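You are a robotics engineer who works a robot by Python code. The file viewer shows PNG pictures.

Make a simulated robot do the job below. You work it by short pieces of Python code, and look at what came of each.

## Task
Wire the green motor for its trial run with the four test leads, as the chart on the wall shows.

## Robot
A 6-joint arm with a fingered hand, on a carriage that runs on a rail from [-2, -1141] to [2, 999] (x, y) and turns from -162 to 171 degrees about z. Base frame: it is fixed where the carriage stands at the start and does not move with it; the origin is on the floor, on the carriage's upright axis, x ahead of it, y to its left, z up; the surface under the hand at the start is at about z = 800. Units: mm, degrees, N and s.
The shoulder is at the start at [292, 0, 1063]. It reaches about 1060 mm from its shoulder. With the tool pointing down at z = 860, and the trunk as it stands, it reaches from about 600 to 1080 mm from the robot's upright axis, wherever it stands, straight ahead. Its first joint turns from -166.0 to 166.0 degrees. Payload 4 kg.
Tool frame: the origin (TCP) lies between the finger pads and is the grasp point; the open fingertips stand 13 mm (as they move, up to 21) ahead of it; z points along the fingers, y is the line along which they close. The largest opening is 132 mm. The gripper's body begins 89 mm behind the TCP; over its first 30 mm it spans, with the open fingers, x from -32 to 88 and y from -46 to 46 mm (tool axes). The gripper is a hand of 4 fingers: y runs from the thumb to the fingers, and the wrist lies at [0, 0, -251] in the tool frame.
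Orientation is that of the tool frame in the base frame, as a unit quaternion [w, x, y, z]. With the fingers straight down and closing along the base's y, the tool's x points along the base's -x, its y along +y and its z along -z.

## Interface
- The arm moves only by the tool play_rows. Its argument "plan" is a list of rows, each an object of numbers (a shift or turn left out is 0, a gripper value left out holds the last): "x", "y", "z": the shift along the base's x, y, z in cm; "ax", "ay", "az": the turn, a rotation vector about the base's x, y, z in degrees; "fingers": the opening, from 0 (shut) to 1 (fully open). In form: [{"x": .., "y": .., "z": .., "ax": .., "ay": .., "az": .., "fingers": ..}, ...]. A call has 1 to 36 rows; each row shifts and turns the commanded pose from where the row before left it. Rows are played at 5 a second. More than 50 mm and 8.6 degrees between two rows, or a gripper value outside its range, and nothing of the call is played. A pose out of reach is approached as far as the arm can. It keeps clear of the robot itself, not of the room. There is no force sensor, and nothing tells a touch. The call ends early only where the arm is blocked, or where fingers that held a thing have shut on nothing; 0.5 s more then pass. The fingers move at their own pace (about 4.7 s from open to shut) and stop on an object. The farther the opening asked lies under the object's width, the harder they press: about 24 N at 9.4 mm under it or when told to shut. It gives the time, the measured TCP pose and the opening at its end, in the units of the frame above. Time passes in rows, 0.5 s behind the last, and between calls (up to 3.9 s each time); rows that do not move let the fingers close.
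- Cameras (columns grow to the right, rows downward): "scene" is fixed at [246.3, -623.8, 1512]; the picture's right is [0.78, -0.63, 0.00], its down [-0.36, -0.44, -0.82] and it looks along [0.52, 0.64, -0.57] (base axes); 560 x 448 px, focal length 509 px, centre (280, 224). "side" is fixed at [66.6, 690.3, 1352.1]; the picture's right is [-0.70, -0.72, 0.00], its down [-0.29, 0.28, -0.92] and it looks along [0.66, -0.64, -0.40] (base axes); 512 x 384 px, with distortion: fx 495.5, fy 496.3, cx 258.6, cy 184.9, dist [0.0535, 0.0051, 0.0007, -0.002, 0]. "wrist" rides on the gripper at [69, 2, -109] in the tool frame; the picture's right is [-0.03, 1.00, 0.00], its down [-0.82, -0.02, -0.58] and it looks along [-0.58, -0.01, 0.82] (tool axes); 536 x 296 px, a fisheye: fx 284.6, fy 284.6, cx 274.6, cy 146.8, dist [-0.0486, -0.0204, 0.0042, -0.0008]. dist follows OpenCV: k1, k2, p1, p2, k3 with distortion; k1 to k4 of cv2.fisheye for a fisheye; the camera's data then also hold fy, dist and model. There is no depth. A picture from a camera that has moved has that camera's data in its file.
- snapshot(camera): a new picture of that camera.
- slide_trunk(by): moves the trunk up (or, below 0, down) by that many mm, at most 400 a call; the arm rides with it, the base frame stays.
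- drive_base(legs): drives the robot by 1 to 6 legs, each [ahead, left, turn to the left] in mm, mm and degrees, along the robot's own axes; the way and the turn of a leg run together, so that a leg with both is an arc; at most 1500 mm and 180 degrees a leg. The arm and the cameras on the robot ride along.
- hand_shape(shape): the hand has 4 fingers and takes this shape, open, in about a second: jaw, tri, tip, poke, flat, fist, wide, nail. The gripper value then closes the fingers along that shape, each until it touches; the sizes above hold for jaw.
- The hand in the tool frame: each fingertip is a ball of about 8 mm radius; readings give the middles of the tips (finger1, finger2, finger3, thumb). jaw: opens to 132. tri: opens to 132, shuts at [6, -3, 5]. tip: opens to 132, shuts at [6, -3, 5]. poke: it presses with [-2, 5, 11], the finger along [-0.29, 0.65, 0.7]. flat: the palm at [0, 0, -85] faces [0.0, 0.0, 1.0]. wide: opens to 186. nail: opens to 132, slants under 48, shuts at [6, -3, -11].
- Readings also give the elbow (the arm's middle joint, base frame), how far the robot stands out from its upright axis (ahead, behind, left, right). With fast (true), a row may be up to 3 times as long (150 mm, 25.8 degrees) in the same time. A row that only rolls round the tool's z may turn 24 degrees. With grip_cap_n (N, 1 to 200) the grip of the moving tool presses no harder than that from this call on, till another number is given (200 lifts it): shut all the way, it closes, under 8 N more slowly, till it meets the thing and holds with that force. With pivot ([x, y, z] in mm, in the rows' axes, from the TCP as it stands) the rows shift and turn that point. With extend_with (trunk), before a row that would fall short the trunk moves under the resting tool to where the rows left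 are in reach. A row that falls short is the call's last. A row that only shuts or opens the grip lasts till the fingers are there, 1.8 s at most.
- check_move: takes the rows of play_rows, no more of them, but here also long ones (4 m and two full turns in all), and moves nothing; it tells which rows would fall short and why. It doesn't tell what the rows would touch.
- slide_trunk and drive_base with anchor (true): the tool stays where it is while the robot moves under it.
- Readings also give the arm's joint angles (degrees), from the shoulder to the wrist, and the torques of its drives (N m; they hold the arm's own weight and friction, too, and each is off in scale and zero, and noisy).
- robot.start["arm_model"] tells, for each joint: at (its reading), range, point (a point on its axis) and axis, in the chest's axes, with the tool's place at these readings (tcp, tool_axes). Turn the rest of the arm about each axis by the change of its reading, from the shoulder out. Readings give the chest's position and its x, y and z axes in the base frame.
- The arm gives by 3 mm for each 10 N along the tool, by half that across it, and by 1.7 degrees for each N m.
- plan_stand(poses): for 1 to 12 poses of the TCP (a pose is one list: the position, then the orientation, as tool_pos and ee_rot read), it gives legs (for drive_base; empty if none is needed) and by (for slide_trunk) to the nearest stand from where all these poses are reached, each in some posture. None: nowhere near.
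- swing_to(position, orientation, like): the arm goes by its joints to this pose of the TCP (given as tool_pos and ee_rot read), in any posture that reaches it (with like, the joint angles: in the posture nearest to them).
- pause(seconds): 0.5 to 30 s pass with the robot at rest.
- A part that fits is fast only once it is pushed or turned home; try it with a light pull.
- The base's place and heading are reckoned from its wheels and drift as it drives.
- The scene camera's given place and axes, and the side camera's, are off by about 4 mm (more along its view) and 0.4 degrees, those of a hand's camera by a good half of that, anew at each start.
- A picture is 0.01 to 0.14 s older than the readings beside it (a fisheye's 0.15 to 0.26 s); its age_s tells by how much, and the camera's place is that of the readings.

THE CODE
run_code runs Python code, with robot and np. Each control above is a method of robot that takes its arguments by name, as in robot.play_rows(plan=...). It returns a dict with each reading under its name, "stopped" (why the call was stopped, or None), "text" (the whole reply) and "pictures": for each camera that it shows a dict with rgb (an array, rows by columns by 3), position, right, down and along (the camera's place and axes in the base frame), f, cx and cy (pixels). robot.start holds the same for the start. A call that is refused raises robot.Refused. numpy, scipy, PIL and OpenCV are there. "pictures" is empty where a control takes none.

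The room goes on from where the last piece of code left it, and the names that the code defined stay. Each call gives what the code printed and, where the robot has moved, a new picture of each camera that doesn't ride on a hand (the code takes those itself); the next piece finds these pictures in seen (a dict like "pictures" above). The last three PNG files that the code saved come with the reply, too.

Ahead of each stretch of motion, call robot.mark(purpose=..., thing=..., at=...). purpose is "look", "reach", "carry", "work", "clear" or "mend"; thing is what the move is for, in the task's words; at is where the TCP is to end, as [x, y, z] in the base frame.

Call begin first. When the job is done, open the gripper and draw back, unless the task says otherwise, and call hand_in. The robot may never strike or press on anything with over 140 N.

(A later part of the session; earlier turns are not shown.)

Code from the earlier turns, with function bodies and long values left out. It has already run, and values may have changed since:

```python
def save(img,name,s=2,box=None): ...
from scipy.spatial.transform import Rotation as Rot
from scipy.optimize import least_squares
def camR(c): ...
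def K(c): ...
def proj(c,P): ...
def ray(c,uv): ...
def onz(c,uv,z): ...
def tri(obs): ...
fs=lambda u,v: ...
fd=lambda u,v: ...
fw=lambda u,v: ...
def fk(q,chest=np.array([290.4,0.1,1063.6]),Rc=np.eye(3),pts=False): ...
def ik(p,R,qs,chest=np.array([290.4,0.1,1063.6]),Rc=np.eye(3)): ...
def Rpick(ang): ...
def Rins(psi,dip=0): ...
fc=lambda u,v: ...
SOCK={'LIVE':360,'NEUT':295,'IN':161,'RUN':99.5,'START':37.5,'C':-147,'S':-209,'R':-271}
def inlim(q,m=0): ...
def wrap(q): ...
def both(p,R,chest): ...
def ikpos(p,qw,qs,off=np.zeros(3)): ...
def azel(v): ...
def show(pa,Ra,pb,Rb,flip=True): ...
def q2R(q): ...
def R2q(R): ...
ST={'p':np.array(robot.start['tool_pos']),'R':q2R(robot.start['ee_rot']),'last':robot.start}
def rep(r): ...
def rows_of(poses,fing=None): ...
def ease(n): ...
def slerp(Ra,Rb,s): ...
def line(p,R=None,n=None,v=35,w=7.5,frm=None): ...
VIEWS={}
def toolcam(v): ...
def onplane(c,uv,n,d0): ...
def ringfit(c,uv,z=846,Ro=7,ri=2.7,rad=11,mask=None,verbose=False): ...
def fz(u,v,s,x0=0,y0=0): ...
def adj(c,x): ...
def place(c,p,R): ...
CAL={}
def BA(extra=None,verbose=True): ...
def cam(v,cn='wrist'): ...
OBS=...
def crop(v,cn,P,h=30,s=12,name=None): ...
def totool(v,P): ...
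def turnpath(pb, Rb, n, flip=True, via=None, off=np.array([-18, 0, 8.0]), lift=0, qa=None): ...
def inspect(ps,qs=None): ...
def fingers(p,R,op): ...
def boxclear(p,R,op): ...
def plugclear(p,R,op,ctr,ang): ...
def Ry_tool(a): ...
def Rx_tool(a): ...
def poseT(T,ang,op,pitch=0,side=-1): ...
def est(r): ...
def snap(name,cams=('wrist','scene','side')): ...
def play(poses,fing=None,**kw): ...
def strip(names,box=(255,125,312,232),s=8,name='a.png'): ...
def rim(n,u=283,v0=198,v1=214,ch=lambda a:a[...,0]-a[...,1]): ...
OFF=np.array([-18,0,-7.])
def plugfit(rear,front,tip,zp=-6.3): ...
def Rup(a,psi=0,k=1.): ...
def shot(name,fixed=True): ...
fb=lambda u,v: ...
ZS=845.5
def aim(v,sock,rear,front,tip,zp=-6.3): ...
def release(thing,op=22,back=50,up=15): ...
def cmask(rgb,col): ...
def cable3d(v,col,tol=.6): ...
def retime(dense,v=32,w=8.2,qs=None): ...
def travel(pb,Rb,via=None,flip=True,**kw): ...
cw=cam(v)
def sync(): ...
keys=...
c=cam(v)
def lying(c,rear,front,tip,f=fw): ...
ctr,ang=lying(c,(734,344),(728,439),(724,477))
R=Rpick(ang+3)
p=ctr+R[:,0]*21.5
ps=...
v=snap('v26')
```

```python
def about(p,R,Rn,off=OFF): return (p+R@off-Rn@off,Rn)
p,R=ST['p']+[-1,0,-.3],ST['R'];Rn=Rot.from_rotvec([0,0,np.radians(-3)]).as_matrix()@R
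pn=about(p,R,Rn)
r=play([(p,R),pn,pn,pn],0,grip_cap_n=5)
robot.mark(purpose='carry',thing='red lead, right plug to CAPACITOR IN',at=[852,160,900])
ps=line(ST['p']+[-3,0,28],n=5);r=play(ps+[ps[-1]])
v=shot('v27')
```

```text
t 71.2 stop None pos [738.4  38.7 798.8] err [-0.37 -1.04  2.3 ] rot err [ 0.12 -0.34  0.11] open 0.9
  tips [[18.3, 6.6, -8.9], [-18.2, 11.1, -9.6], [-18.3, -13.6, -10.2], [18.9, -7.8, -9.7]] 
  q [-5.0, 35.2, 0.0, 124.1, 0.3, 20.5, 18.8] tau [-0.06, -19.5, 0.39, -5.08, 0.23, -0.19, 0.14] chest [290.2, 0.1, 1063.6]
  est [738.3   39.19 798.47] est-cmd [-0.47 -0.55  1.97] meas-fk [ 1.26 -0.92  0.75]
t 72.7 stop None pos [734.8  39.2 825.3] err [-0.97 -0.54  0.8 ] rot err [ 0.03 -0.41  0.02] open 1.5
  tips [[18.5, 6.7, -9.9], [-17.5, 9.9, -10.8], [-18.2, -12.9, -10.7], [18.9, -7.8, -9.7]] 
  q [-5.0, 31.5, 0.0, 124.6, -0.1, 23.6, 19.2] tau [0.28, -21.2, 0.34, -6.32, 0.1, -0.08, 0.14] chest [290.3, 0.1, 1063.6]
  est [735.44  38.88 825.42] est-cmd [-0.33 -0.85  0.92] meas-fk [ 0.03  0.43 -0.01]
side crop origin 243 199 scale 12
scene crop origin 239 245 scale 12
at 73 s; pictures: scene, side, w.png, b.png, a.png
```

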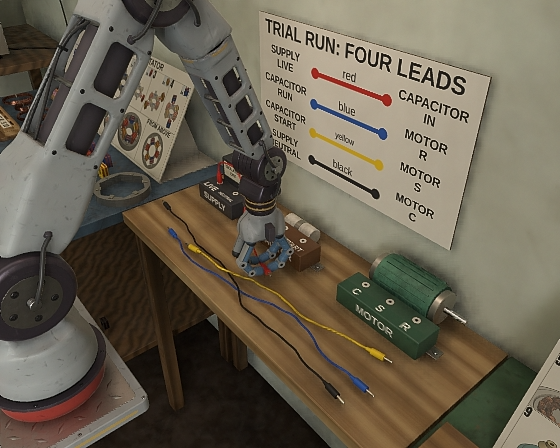

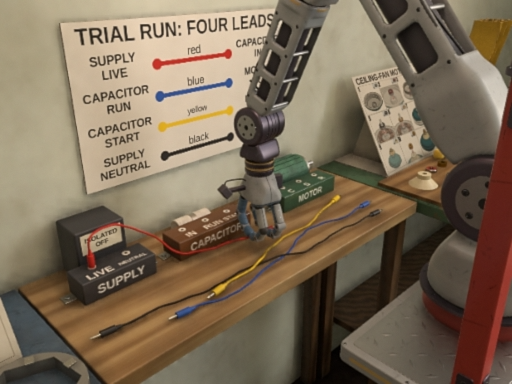

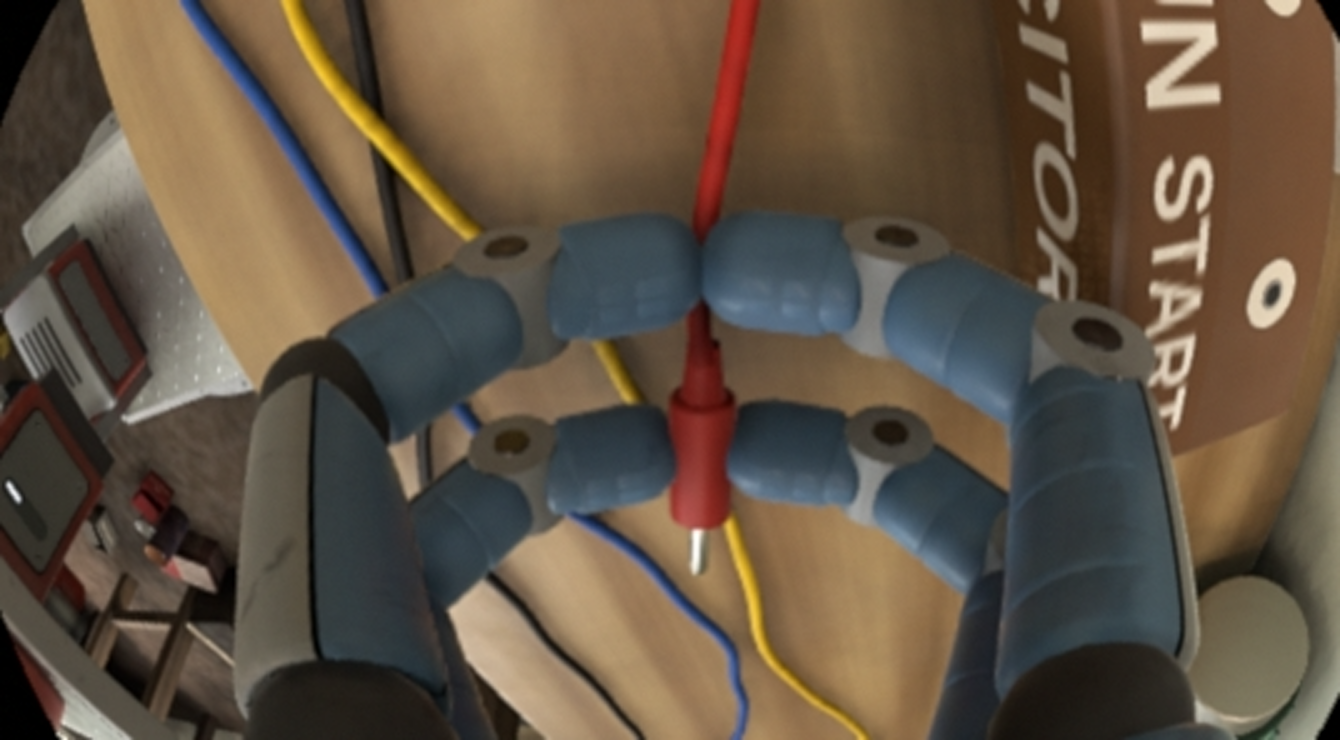

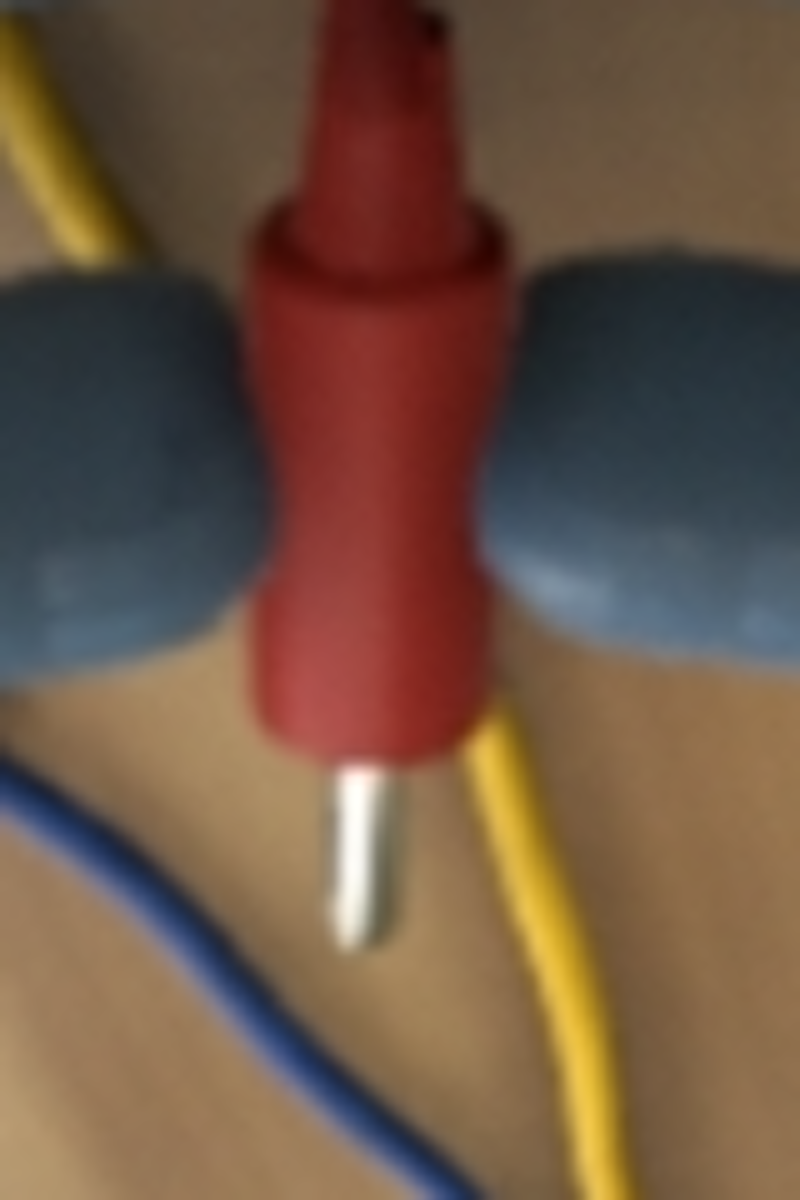

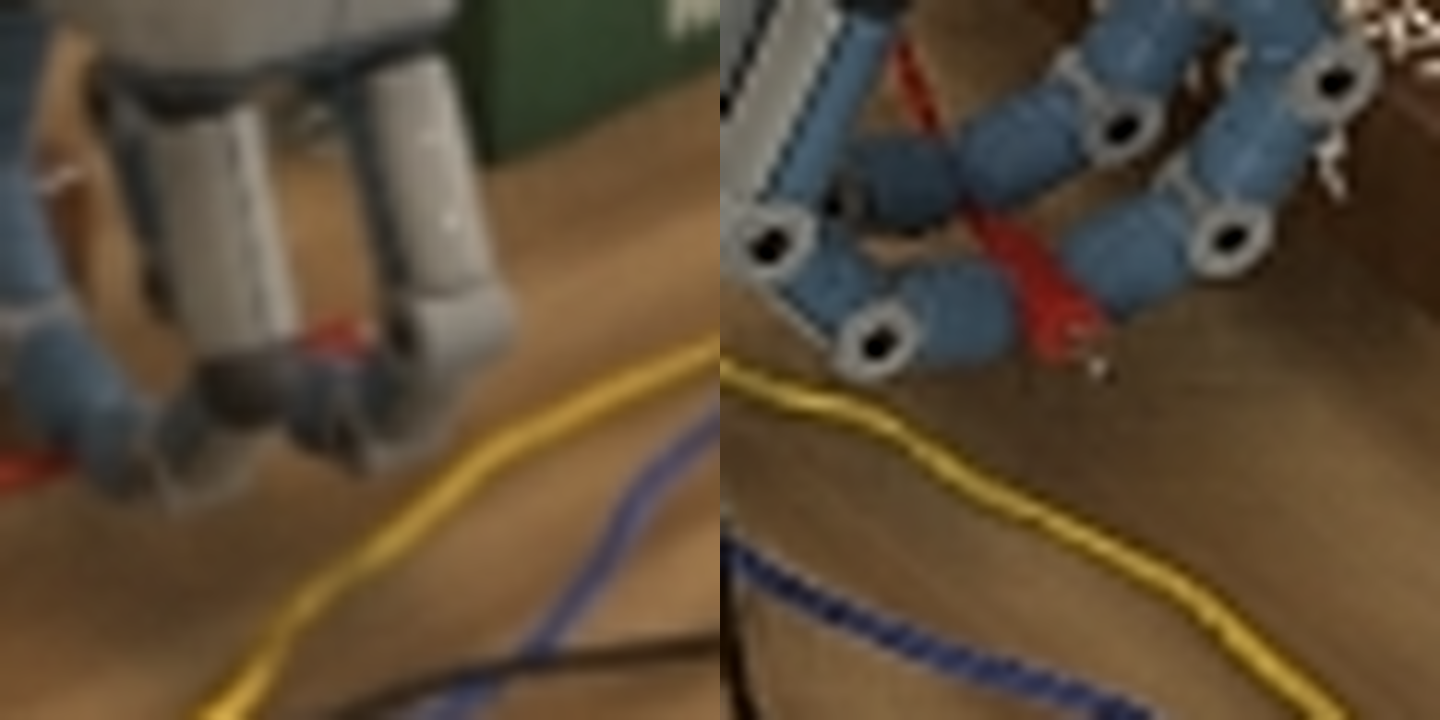

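```python
a,Fp=plugfit(fb(378,305),fb(368,768),fb(360,953),-8.2)
print(tri([(cam(v),fb(360,938)),(cam(v,'scene'),fz(1099-720,370,12,239,245))]),totool(v,tri([(cam(v),fb(360,938)),(cam(v,'scene'),fz(1099-720,370,12,239,245))])[0]))
for nm,uv in(('v25',(1249,324)),('v27',(1271,293))):
    cw=cam(nm);u=ringfit(cw,fw(*uv),Ro=7.8,rad=11,verbose=True);print(onz(cw,u,ZS));OBS.append((nm,'wrist','START',u,.3))
OBS.append(('v17','wrist','LIVE',np.array([283.3,224.1]),.3))
BA()
sync()
ps,qs=travel(np.array([835,160,922.]),Rins(0),via=[[740,30,900],[790,100,915]],flip=False);inspect(ps,qs)
```

```text
s,y,pitch,yaw [16.73 -1.35 -8.97 -1.96] res [ 0.02 -0.1  -0.05  0.24  0.03 -0.13] front [-34.52  -1.91 -10.81] tip [-51.3   -2.49 -13.46]
(array([721.15,  -7.05, 841.14]), array([-0.16, -0.05,  0.6 , -0.21])) [-48.01  -2.54 -15.8 ]
[499.21 129.39   7.67   2.92   0.71] 7.155630915396578
[846.07  35.15 845.5 ]
[508.19 117.09   7.91   3.04   0.69] 7.639437436138046
[848.7   32.42 845.5 ]
cost 51.972148441572855 281 149
w [ 0.89 -3.7   2.94 -0.08 -0.66 -0.02] [0.4  0.23 0.48 0.08 0.1  0.07] 
scene [-4.43  0.3  -4.36 -0.07 -0.   -0.2 ] 
side [ 2.11  0.14 -6.04  0.03 -0.35 -0.22] caps [ 10.11  39.88 -20.09  68.09 -18.76]
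C [ 844.2  -148.76  846.77] [0.62 0.52 0.55]
IN [844.36 160.14 846.75] [0.46 0.36 0.55]
LIVE [844.5  362.45 846.76] [0.73 0.23 0.55]
NEUT [844.4  292.66 846.75] [0.64 0.43 0.55]
R [ 844.13 -272.31  846.76] [0.78 0.69 0.55]
RUN [844.37  98.31 846.76] [0.4  0.28 0.54]
S [ 844.16 -210.54  846.76] [0.65 0.56 0.54]
START [844.38  36.49 846.77] [0.43 0.29 0.54]
blkL [709.29 409.31 807.57] [0.72 0.74 0.6 ]
blkR [ 644.33 -267.04  807.58] [0.81 0.96 0.6 ]
bluL [661.42 294.25 807.61] [0.72 0.73 0.6 ]
bluR [ 689.08 -289.3   807.62] [0.98 0.98 0.61]
bolt [843.8  210.17 806.63] [1.39 0.62 1.96]
redL [756.04 294.19 807.64] [0.48 0.59 0.6 ]
redR [ 748.47 -145.58  807.63] [0.84 0.75 0.6 ]
supB [803.85 254.27 802.1 ] [0.62 0.53 0.85]
yelL [668.83 209.13 807.68] [0.74 0.72 0.6 ]
yelLf [667.35 224.13 807.18] [0.63 0.75 1.22]
yelLt [664.32 238.9  807.07] [0.57 0.5  0.82]
yelR [ 759.38 -260.73  807.59] [0.89 0.88 0.61]
0 [736.  39. 828.] pin [-106.   -1.] z [ 11. -89.] wr [ 730.   38. 1079.] step 3 1.9 [ -5.  31.   0. 126.   1.  22.  21.]
1 [738.  40. 834.] pin [-108.   -2.] z [ 10. -86.] wr [ 720.   37. 1084.] step 6 3.9 [ -5.  29.   0. 127.   1.  19.  23.]
2 [742.  41. 842.] pin [-112.   -4.] z [  9. -82.] wr [ 705.   36. 1090.] step 9 5.8 [ -5.  27.   0. 130.   2.  14.  26.]
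3 [746.  44. 852.] pin [-117.   -8.] z [  7. -76.] wr [ 686.   36. 1096.] step 12 7.8 [ -5.  25.   0. 133.   4.   7.  29.]
4 [752.  48. 863.] pin [-121.  -12.] z [  6. -70.] wr [ 667.   39. 1099.] step 12 7.8 [ -6.  23.   0. 136.   6.  -0.  34.]
5 [757.  52. 872.] pin [-125.  -17.] z [  5. -64.] wr [ 649.   43. 1099.] step 12 7.8 [ -7.  22.   0. 138.   7.  -7.  38.]
6 [764.  58. 882.] pin [-129.  -23.] z [  4. -59.] wr [ 634.   49. 1096.] step 13 7.8 [ -8.  22.   0. 141.   9. -15.  43.]
7 [771.  65. 891.] pin [-133.  -29.] z [  3. -53.] wr [ 619.   57. 1091.] step 13 7.8 [-10.  22.   0. 143.  11. -23.  48.]
8 [778.  73. 899.] pin [-136.  -35.] z [  2. -47.] wr [ 607.   66. 1083.] step 14 7.8 [-12.  23.   0. 145.  13. -31.  53.]
9 [786.  83. 906.] pin [-139.  -41.] z [  2. -41.] wr [ 597.   77. 1071.] step 14 7.8 [-14.  24.   0. 146.  15. -40.  59.]
10 [794.  94. 912.] pin [-141.  -48.] z [  1. -35.] wr [ 589.   89. 1057.] step 15 7.8 [-17.  27.   0. 146.  17. -48.  64.]
11 [802. 105. 917.] pin [-144.  -56.] z [  1. -29.] wr [ 583.  103. 1039.] step 15 7.8 [-19.  30.   0. 146.  19. -58.  70.]
12 [811. 118. 920.] pin [-146.  -63.] z [  0. -23.] wr [ 579.  116. 1018.] step 15 7.8 [-22.  34.   0. 146.  22. -67.  75.]
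13 [818. 130. 922.] pin [-147.  -71.] z [  0. -17.] wr [578. 130. 994.] step 15 7.8 [-24.  39.   0. 145.  24. -77.  81.]
14 [826. 143. 923.] pin [-149.  -78.] z [  0. -10.] wr [579. 142. 967.] step 14 7.8 [-27.  44.   0. 142.  26. -86.  87.]
15 [831. 152. 923.] pin [-149.  -84.] z [ 0. -5.] wr [581. 152. 945.] step 10 5.8 [-28.  48.   0. 140.  28. -93.  91.]
16 [834. 157. 922.] pin [-150.  -88.] z [ 0. -2.] wr [583. 157. 930.] step 6 3.9 [-28.  50.   0. 139.  29. -97.  94.]
17 [835. 160. 922.] pin [-180.  -90.] z [0. 0.] wr [584. 160. 922.] step 3 1.9 [-29.  51.   0. 138.  29. -98.  94.]
every row is in reach
fingertips at the last pose, as now bent (base frame): [[825.0, 154.0, 938.0], [824.0, 150.0, 902.0], [824.0, 173.0, 902.0], [825.0, 168.0, 939.0]]
at 73 s; pictures: scene, side
```

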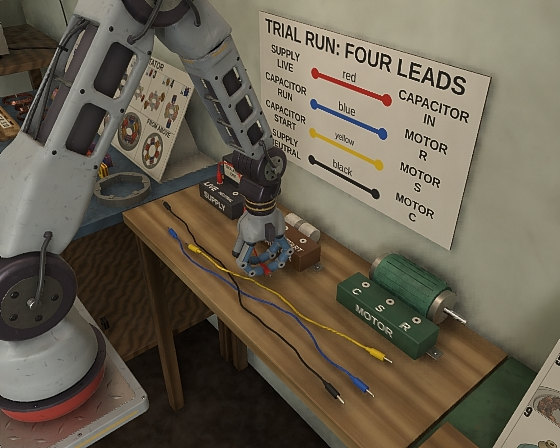

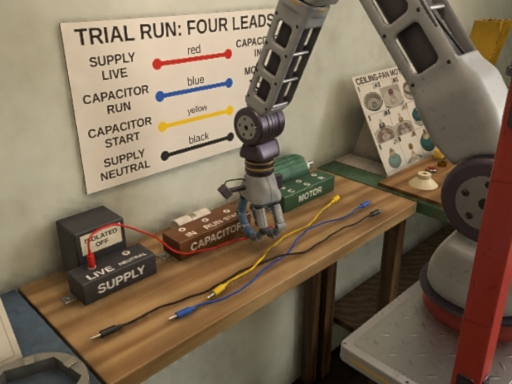

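```python
OBS=[o for o in OBS if o[0]!='v27'];BA(verbose=False);print({k:CAL['pts'][k] for k in SOCK},CAL['w']['position'])
ps,qs=travel(np.array([845,160,915.]),Rins(0),via=[[748,30,905],[810,110,925]],flip=False);print(len(ps),max(q[3] for q in qs),[round(q[5]) for q in qs],min(boxclear(p,R,6) for p,R in ps))
print([(p+R@[-51,0,-13]).round().tolist() for p,R in ps])
r=play(ps+[ps[-1]]*2);v=shot('v28')
```

```text
{'LIVE': array([844.64, 362.48, 846.4 ]), 'NEUT': array([844.49, 292.76, 846.4 ]), 'IN': array([844.41, 160.21, 846.4 ]), 'RUN': array([844.38,  98.4 , 846.41]), 'START': array([844.35,  36.59, 846.41]), 'C': array([ 844.09, -148.78,  846.41]), 'S': array([ 844.04, -210.56,  846.41]), 'R': array([ 843.99, -272.34,  846.41])} [  69.53   -1.68 -106.52]
18 144.75971935953925 [22, 19, 14, 8, 1, -7, -15, -22, -30, -38, -48, -57, -67, -76, -86, -92, -96, -98] 22.93606874640177
[[723.0, -10.0, 841.0], [722.0, -9.0, 845.0], [723.0, -6.0, 852.0], [724.0, -1.0, 859.0], [726.0, 5.0, 866.0], [730.0, 13.0, 872.0], [735.0, 23.0, 877.0], [742.0, 34.0, 881.0], [750.0, 46.0, 883.0], [759.0, 60.0, 885.0], [769.0, 75.0, 885.0], [781.0, 91.0, 884.0], [793.0, 107.0, 882.0], [805.0, 124.0, 878.0], [816.0, 139.0, 873.0], [824.0, 150.0, 869.0], [830.0, 157.0, 866.0], [832.0, 160.0, 864.0]]
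t 76.8 stop None pos [844.9 161.1 914. ] err [-0.1  1.1 -1. ] rot err [0.24 0.   0.08] open 1.5
  tips [[18.5, 6.7, -9.9], [-17.5, 9.9, -10.8], [-18.2, -12.9, -10.7], [18.9, -7.8, -9.7]] 
  q [-27.9, 52.3, 0.0, 136.6, 28.2, -97.8, 94.5] tau [0.2, -24.29, 0.53, -2.59, 0.03, -1.24, 0.17] chest [290.3, 0.1, 1063.6]
  est [844.73 160.23 913.72] est-cmd [-0.27  0.23 -1.28] meas-fk [1.38 1.36 0.67]
side crop origin 152 186 scale 12
scene crop origin 236 175 scale 12
at 77 s; pictures: scene, side, w.png, b.png, a.png
```

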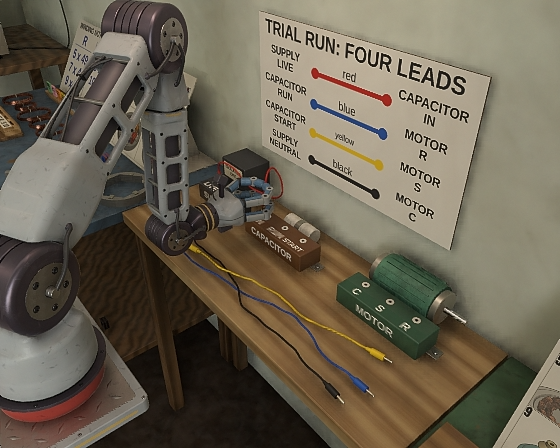

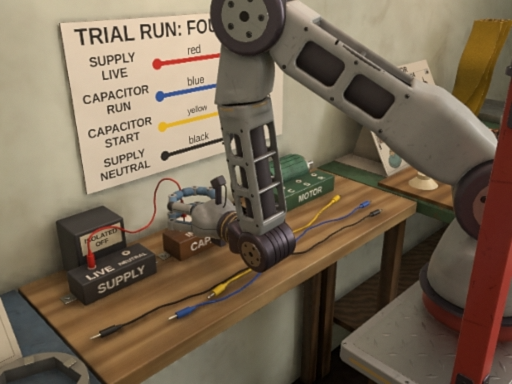

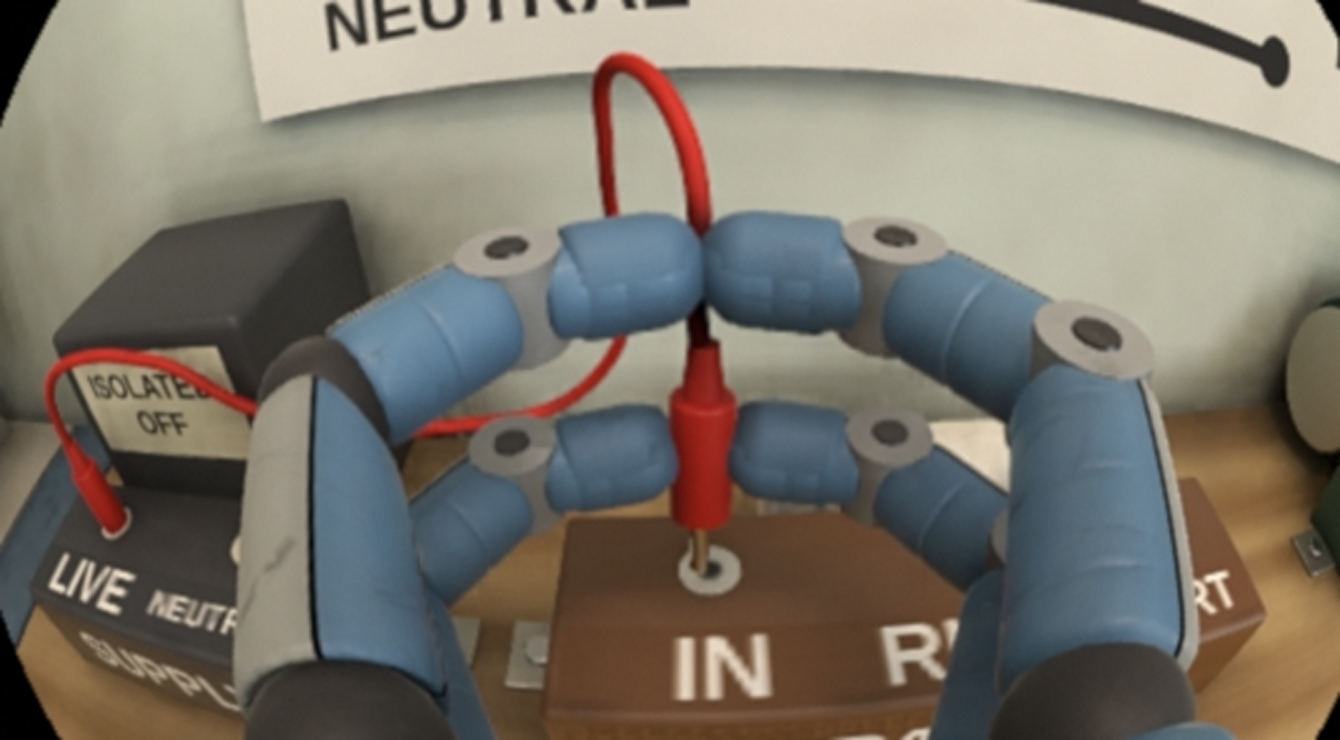

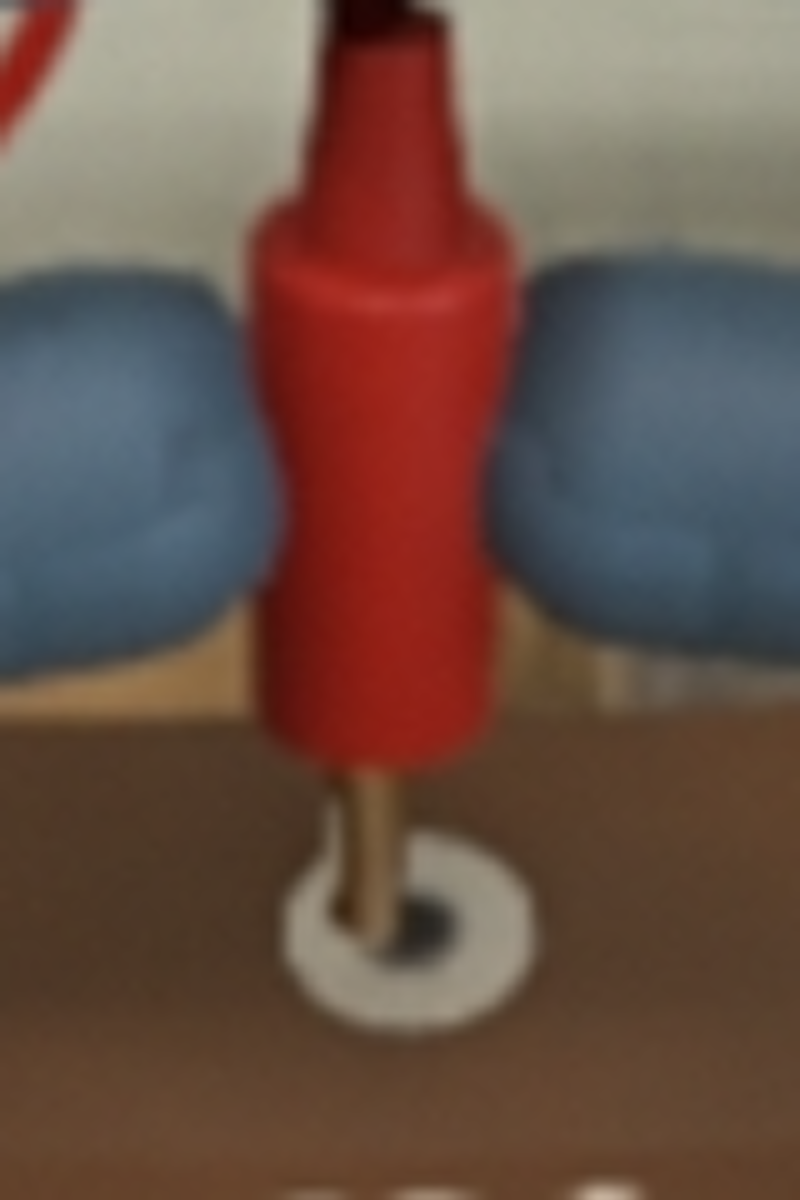

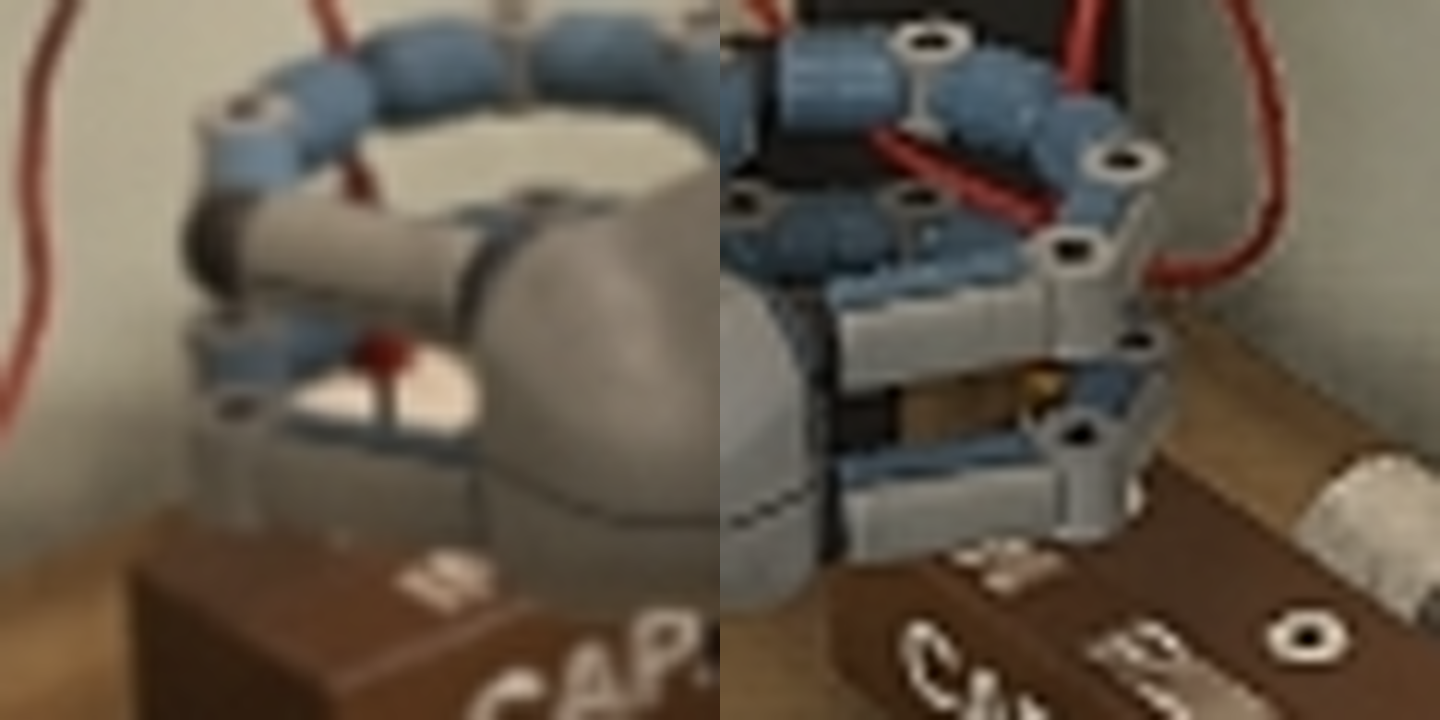

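```python
ZS=846.4
def aim(v,sock,rear,front,tip,zp=-9):
    cw=cam(v);uv=fb(*sock)
    u=ringfit(cw,uv,Ro=7.8,ri=2.9,rad=11,mask=lambda U,V:~((np.abs(U-fb(*tip)[0])<6)&(V<fb(*tip)[1]+2))&(V>fb(*front)[1]+2),verbose=True)
    print('ring vs eye',u-uv)
    S=onz(cw,u,ZS);a,Fp=plugfit(fb(*rear),fb(*front),fb(*tip),zp);T=v['p']+v['R']@(Fp+17*a)
    print('socket',S,'tip',T,'diff',S-T,'axis',np.degrees(v['R']@a)[:2]);return S,a,Fp
def hover(v,S,a,Fp,psi=0,h=3,maxup=1.5):
    a2=a.copy();a2[2]=max(a2[2],-np.sin(np.radians(maxup)));a2/=np.linalg.norm(a2)
    R=Rup(a2,psi);ST['p']=v['p'].copy();Rtrue=v['R']@ST['R'].T@R
    p=S+[0,0,h]-Rtrue@(Fp+17*a);ps=line(p,R,n=5);return play(ps+[ps[-1]]*2)
S,a,Fp=aim(v,(410,931),(382,303),(374,770),(364,955))
r=hover(v,S,a,Fp);v=shot('v29')
```

```text
[283.55 227.77   7.58   2.95   0.79] 4.896633603559565
ring vs eye [-0.    0.12]
s,y,pitch,yaw [15.83 -1.2  -8.84 -1.82] res [ 0.06 -0.09 -0.17  0.22  0.11 -0.12] front [-33.63  -1.69 -11.43] tip [-50.42  -2.23 -14.04]
socket [844.41 160.12 846.4 ] tip [830.66 162.7  863.32] diff [ 13.75  -2.58 -16.92] axis [-8.83  2.08]
t 78.3 stop None pos [856.9 158.  899.2] err [-0.24 -1.25 -1.01] rot err [ 0.36 -0.1   0.01] open 1.6
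  tips [[18.5, 6.7, -9.9], [-17.5, 9.9, -10.8], [-18.2, -12.9, -10.7], [18.9, -7.8, -9.7]] 
  q [-26.8, 55.6, 0.0, 133.6, 27.1, -99.8, 92.7] tau [0.06, -25.56, 0.71, -2.4, 0.16, -1.1, 0.19] chest [290.4, 0.1, 1063.6]
  est [856.92 158.69 899.54] est-cmd [-0.22 -0.57 -0.67] meas-fk [ 1.07 -1.25 -0.37]
side crop origin 150 190 scale 12
scene crop origin 241 179 scale 12
at 78 s; pictures: scene, side, w.png, b.png, a.png
```

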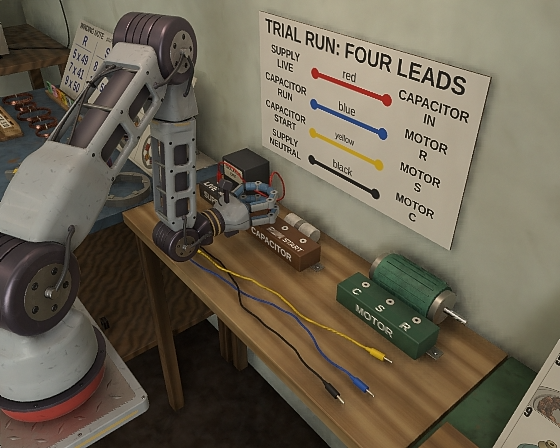

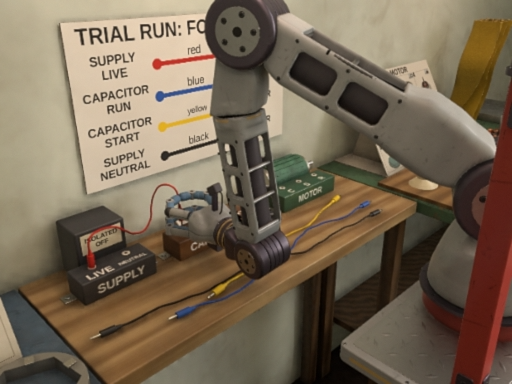

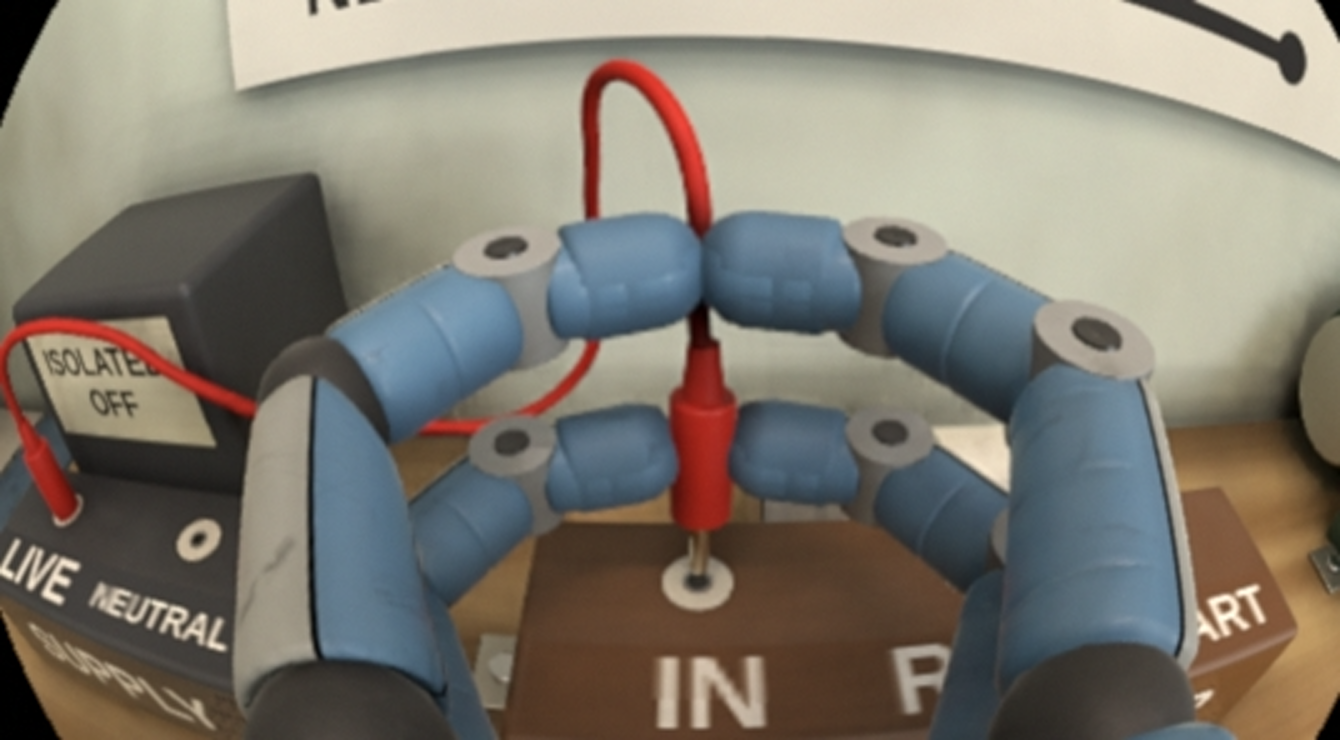

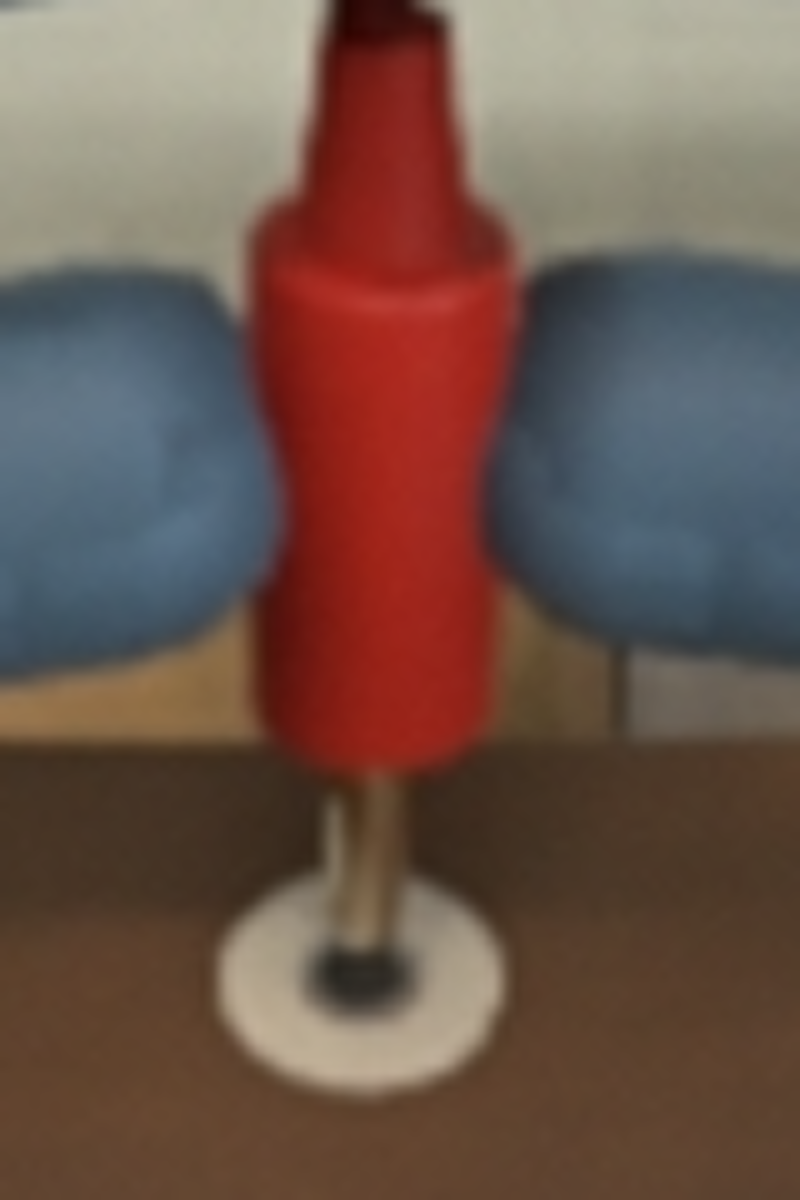

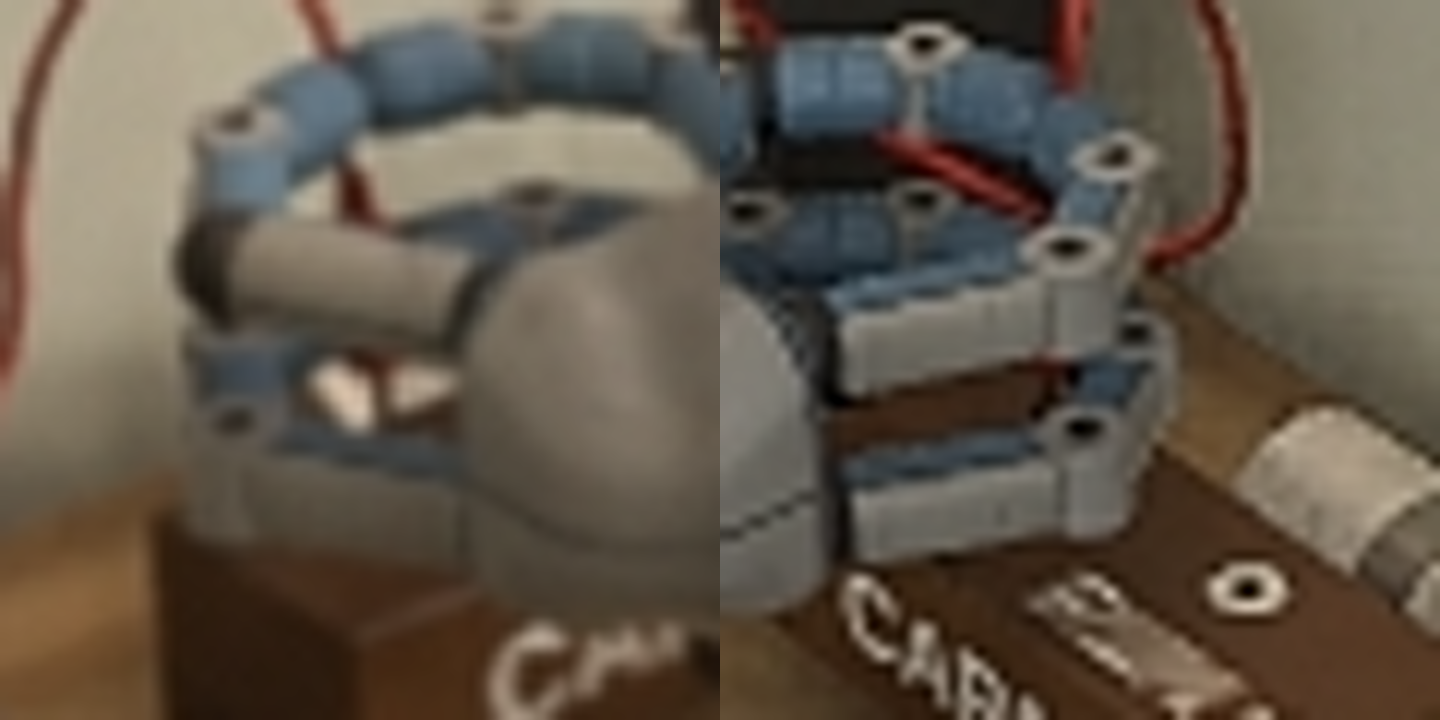

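```python
S,a,Fp=aim(v,(361,978),(382,305),(374,773),(364,957))
def start_in(v,S,a,Fp,depth=8,thing=''):
    ST['p']=v['p'].copy();R=ST['R'];T=v['p']+v['R']@(Fp+17*a);d=S-T
    G=v['p']+v['R']@(Fp+a*(-18-Fp[0])/a[0]);lean=(T-G)*[1,1,0]   # shift that brings the pinch over the hole
    p0=ST['p']+d
    robot.mark(purpose='work',thing=thing,at=[float(x) for x in p0+lean-[0,0,18]])
    ps=[(p0+[0,0,-d[2]*.6],R)]+[(p0+lean*np.clip((z-2)/5,0,1)-[0,0,z],R) for z in np.linspace(0,depth,5)]
    print('lean',lean);return ps
ps=start_in(v,S,a,Fp,thing='red lead, plug into CAPACITOR IN');r=play(ps+[ps[-1]]*2);v=shot('v30',False)
```

```text
[278.58 233.06   7.53   2.61   0.86] 9.752813367862526
ring vs eye [-0.07  0.71]
s,y,pitch,yaw [15.96 -1.19 -8.92 -1.82] res [ 0.06 -0.06 -0.17  0.15  0.11 -0.08] front [-33.76  -1.69 -11.47] tip [-50.54  -2.23 -14.11]
socket [843.19 159.82 846.4 ] tip [844.23 159.61 848.58] diff [-1.04  0.21 -2.18] axis [-7.29  0.34]
lean [-4.2  0.2 -0. ]
t 80.0 stop None pos [852.1 162.3 893.9] err [0.42 3.2  4.54] rot err [ 0.2  -0.26  0.01] open 1.6
  tips [[18.5, 6.7, -9.9], [-17.5, 9.9, -10.8], [-18.2, -12.9, -10.7], [18.9, -7.8, -9.7]] 
  q [-27.4, 56.9, 0.0, 133.5, 27.9, -101.0, 93.2] tau [-0.35, -19.48, 0.41, -0.82, 0.01, 1.01, 0.15] chest [290.1, 0.0, 1063.7]
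  est [852.21 161.27 893.13] est-cmd [0.53 2.17 3.77] meas-fk [0.91 1.62 1.49]
at 80 s; pictures: scene, side, w.png, b.png
```

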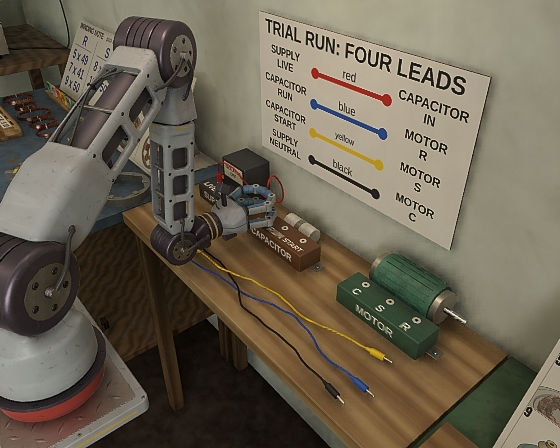

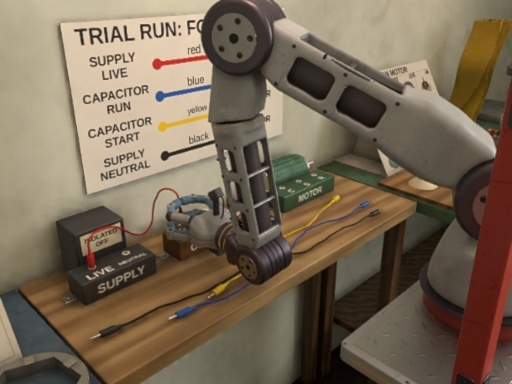

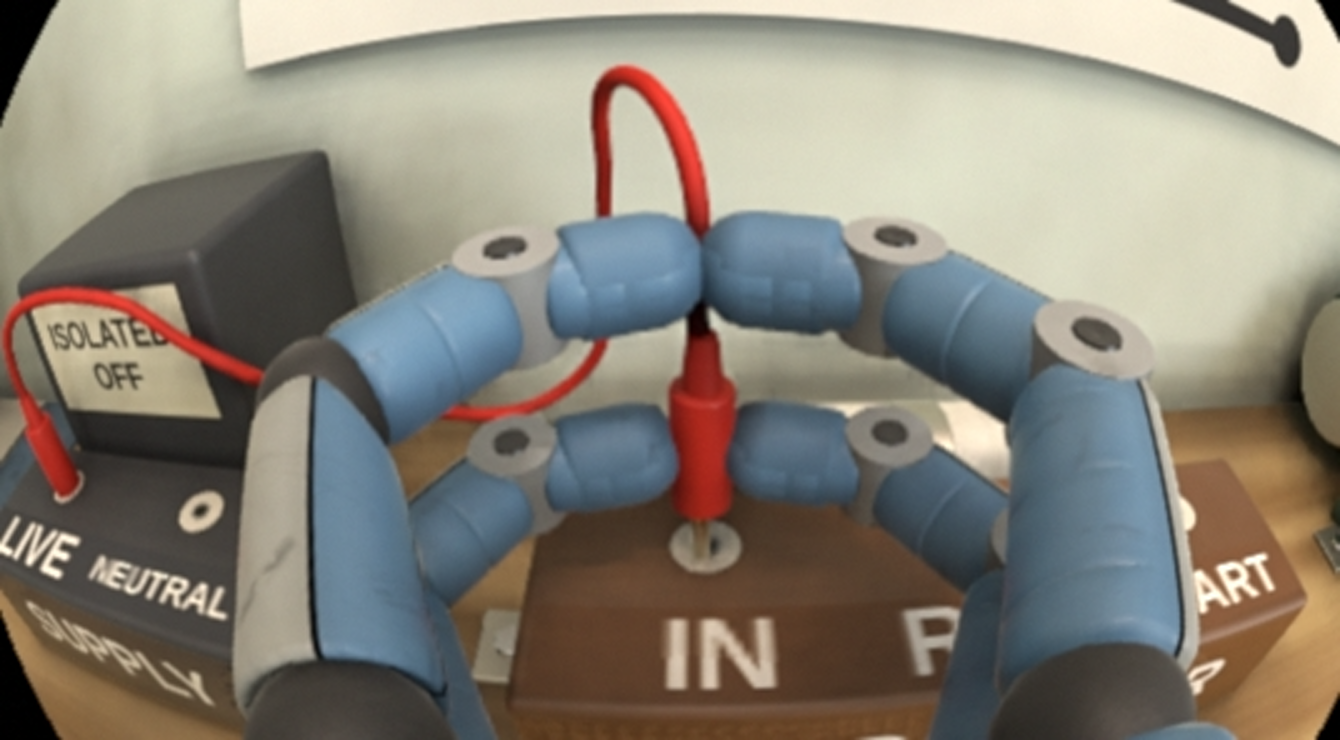

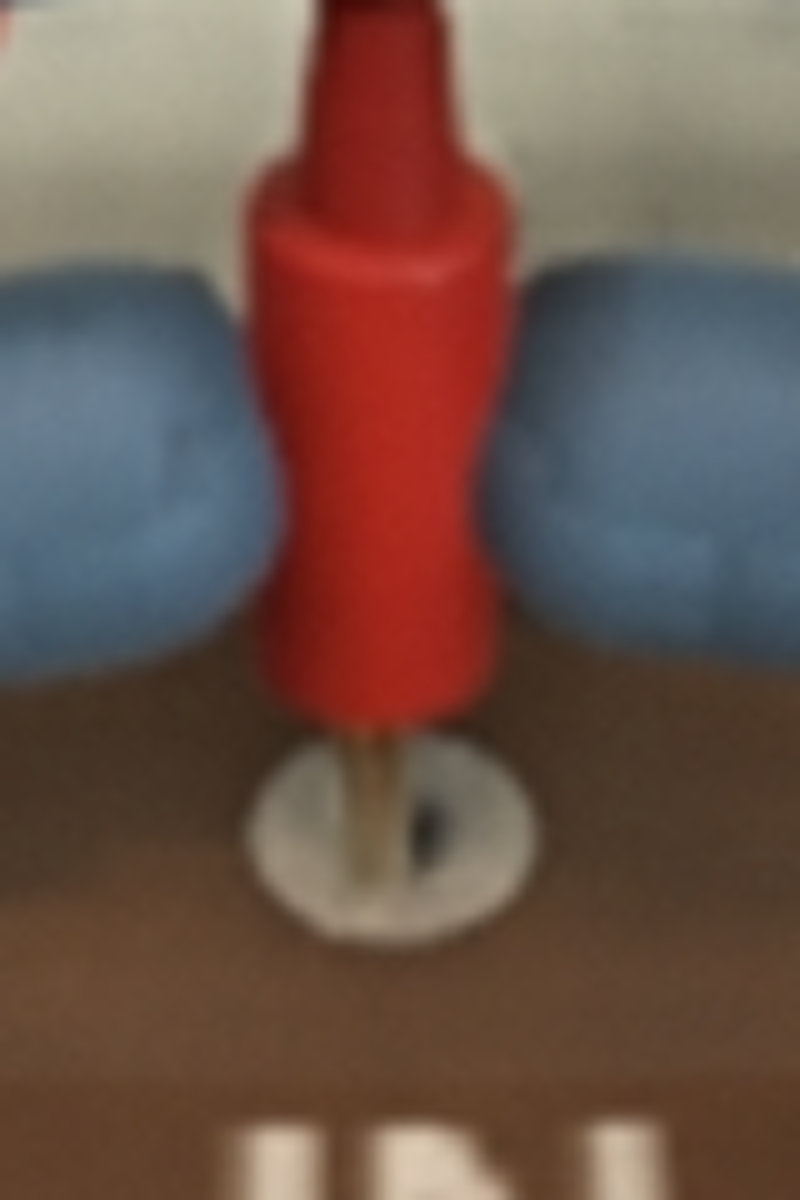

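```python
def ringedge(v,sock,Ro=7.7,skip=35):
    # centre from the ring's outer edge on rays, leaving out the far side where the pin or barrel hides it
    from scipy.ndimage import map_coordinates
    c=cam(v);a=c['rgb'].astype(float);g=a@[.3,.59,.11];P=onz(c,fb(*sock),ZS);E=[]
    for t in np.radians(np.arange(skip,361-skip,8)):
        rr=np.arange(5.3,10.3,.1);Q=P+np.outer(rr,[np.cos(t),np.sin(t),0]);u=proj(c,Q);I=map_coordinates(g,[u[:,1],u[:,0]],order=3)
        hi,lo=I[:8].mean(),I[-8:].mean()
        if hi-lo<20: continue
        k=np.nonzero(I<(hi+lo)/2)[0]
        k=k[k>4]
        if len(k): E.append(Q[k[0]])
    E=np.array(E);r=least_squares(lambda x:np.linalg.norm(E[:,:2]-x[:2],axis=1)-x[2],[P[0],P[1],Ro],loss='soft_l1',f_scale=.2)
    print('ring',r.x,'n',len(E),'sd',round(np.std(r.fun),2),'eye',P[:2]);return np.array([r.x[0],r.x[1],ZS])
S=ringedge(v,(393,835));ringedge(VIEWS['v29'],(361,978));ringedge(VIEWS['v28'],(410,931));ringedge(VIEWS['v17'],(409,894));ringedge(VIEWS['v18'],(413,793))
for zp in(-8,-9,-10):
    a,Fp=plugfit(fb(380,268),fb(377,728),fb(373,892),zp);print(v['p']+v['R']@(Fp+17*a))
print(fk(v['q'])[0],v['pm'],fk(VIEWS['v29']['q'])[0],VIEWS['v29']['pm'])
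save(v['wrist']['rgb'],'b.png',20,(262,195,302,235))
```

```text
ring [844.03 160.58   7.54] n 37 sd 0.1 eye [843.79 160.57]
ring [843.67 159.78   7.59] n 37 sd 0.07 eye [843.69 159.78]
ring [844.7  160.21   7.62] n 35 sd 0.13 eye [844.5  160.12]
ring [845.41 362.44   7.56] n 37 sd 0.08 eye [845.16 362.39]
ring [844.23 362.81   7.55] n 37 sd 0.1 eye [843.95 362.72]
s,y,pitch,yaw [14.19 -1.16 -5.46 -1.07] res [ 0.01  0.14 -0.03 -0.35  0.02  0.2 ] front [-32.12  -1.42  -9.35] tip [-49.04  -1.74 -10.97]
[842.78 161.6  843.74]
s,y,pitch,yaw [13.29 -1.18 -4.95 -1.06] res [ 0.01  0.11 -0.03 -0.27  0.02  0.15] front [-31.24  -1.43 -10.15] tip [-48.18  -1.74 -11.62]
[842.1  161.63 844.58]
s,y,pitch,yaw [12.39 -1.2  -4.44 -1.05] res [ 0.01  0.07 -0.03 -0.18  0.02  0.1 ] front [-30.35  -1.43 -10.96] tip [-47.29  -1.74 -12.27]
[841.42 161.65 845.44]
[851.19 160.68 892.41] [852.1 162.3 893.9] [855.83 159.25 899.57] [856.9 158.  899.2]
at 80 s; pictures: b.png
```

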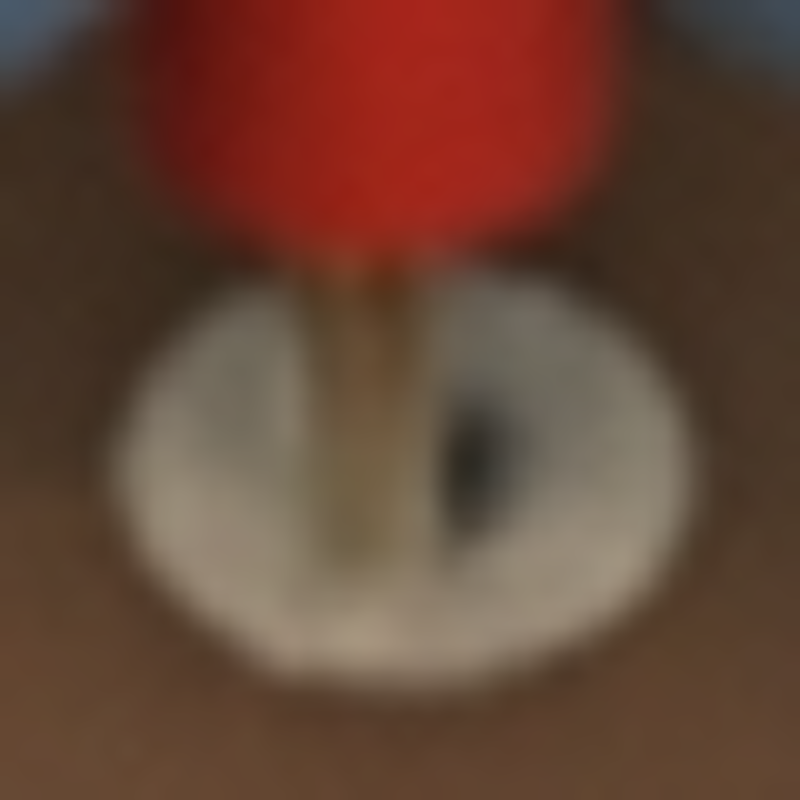

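```python
robot.mark(purpose='mend',thing='red lead, plug into CAPACITOR IN',at=[854,160,894])
p0,R=ST['p'].copy(),ST['R']
ps=[(p0+d,R) for d in([0,0,3],[.8,0,5],[2.9,-.2,5.2])]
r=play(ps+[ps[-1]]*2);v=shot('v31',False)
```

```text
t 81.3 stop None pos [854.3 159.4 895. ] err [-0.28  0.5   0.44] rot err [ 0.12  0.06 -0.08] open 1.4
  tips [[18.5, 6.7, -9.9], [-17.5, 9.9, -10.8], [-18.2, -12.9, -10.7], [18.9, -7.8, -9.7]] 
  q [-27.0, 56.3, 0.0, 133.5, 27.4, -100.3, 92.8] tau [-0.3, -25.42, 0.55, -2.45, 0.1, -1.21, 0.22] chest [290.4, 0.1, 1063.5]
  est [854.77 159.38 895.23] est-cmd [0.18 0.48 0.67] meas-fk [ 0.32 -0.07 -0.18]
at 82 s; pictures: scene, side, w.png, b.png
```

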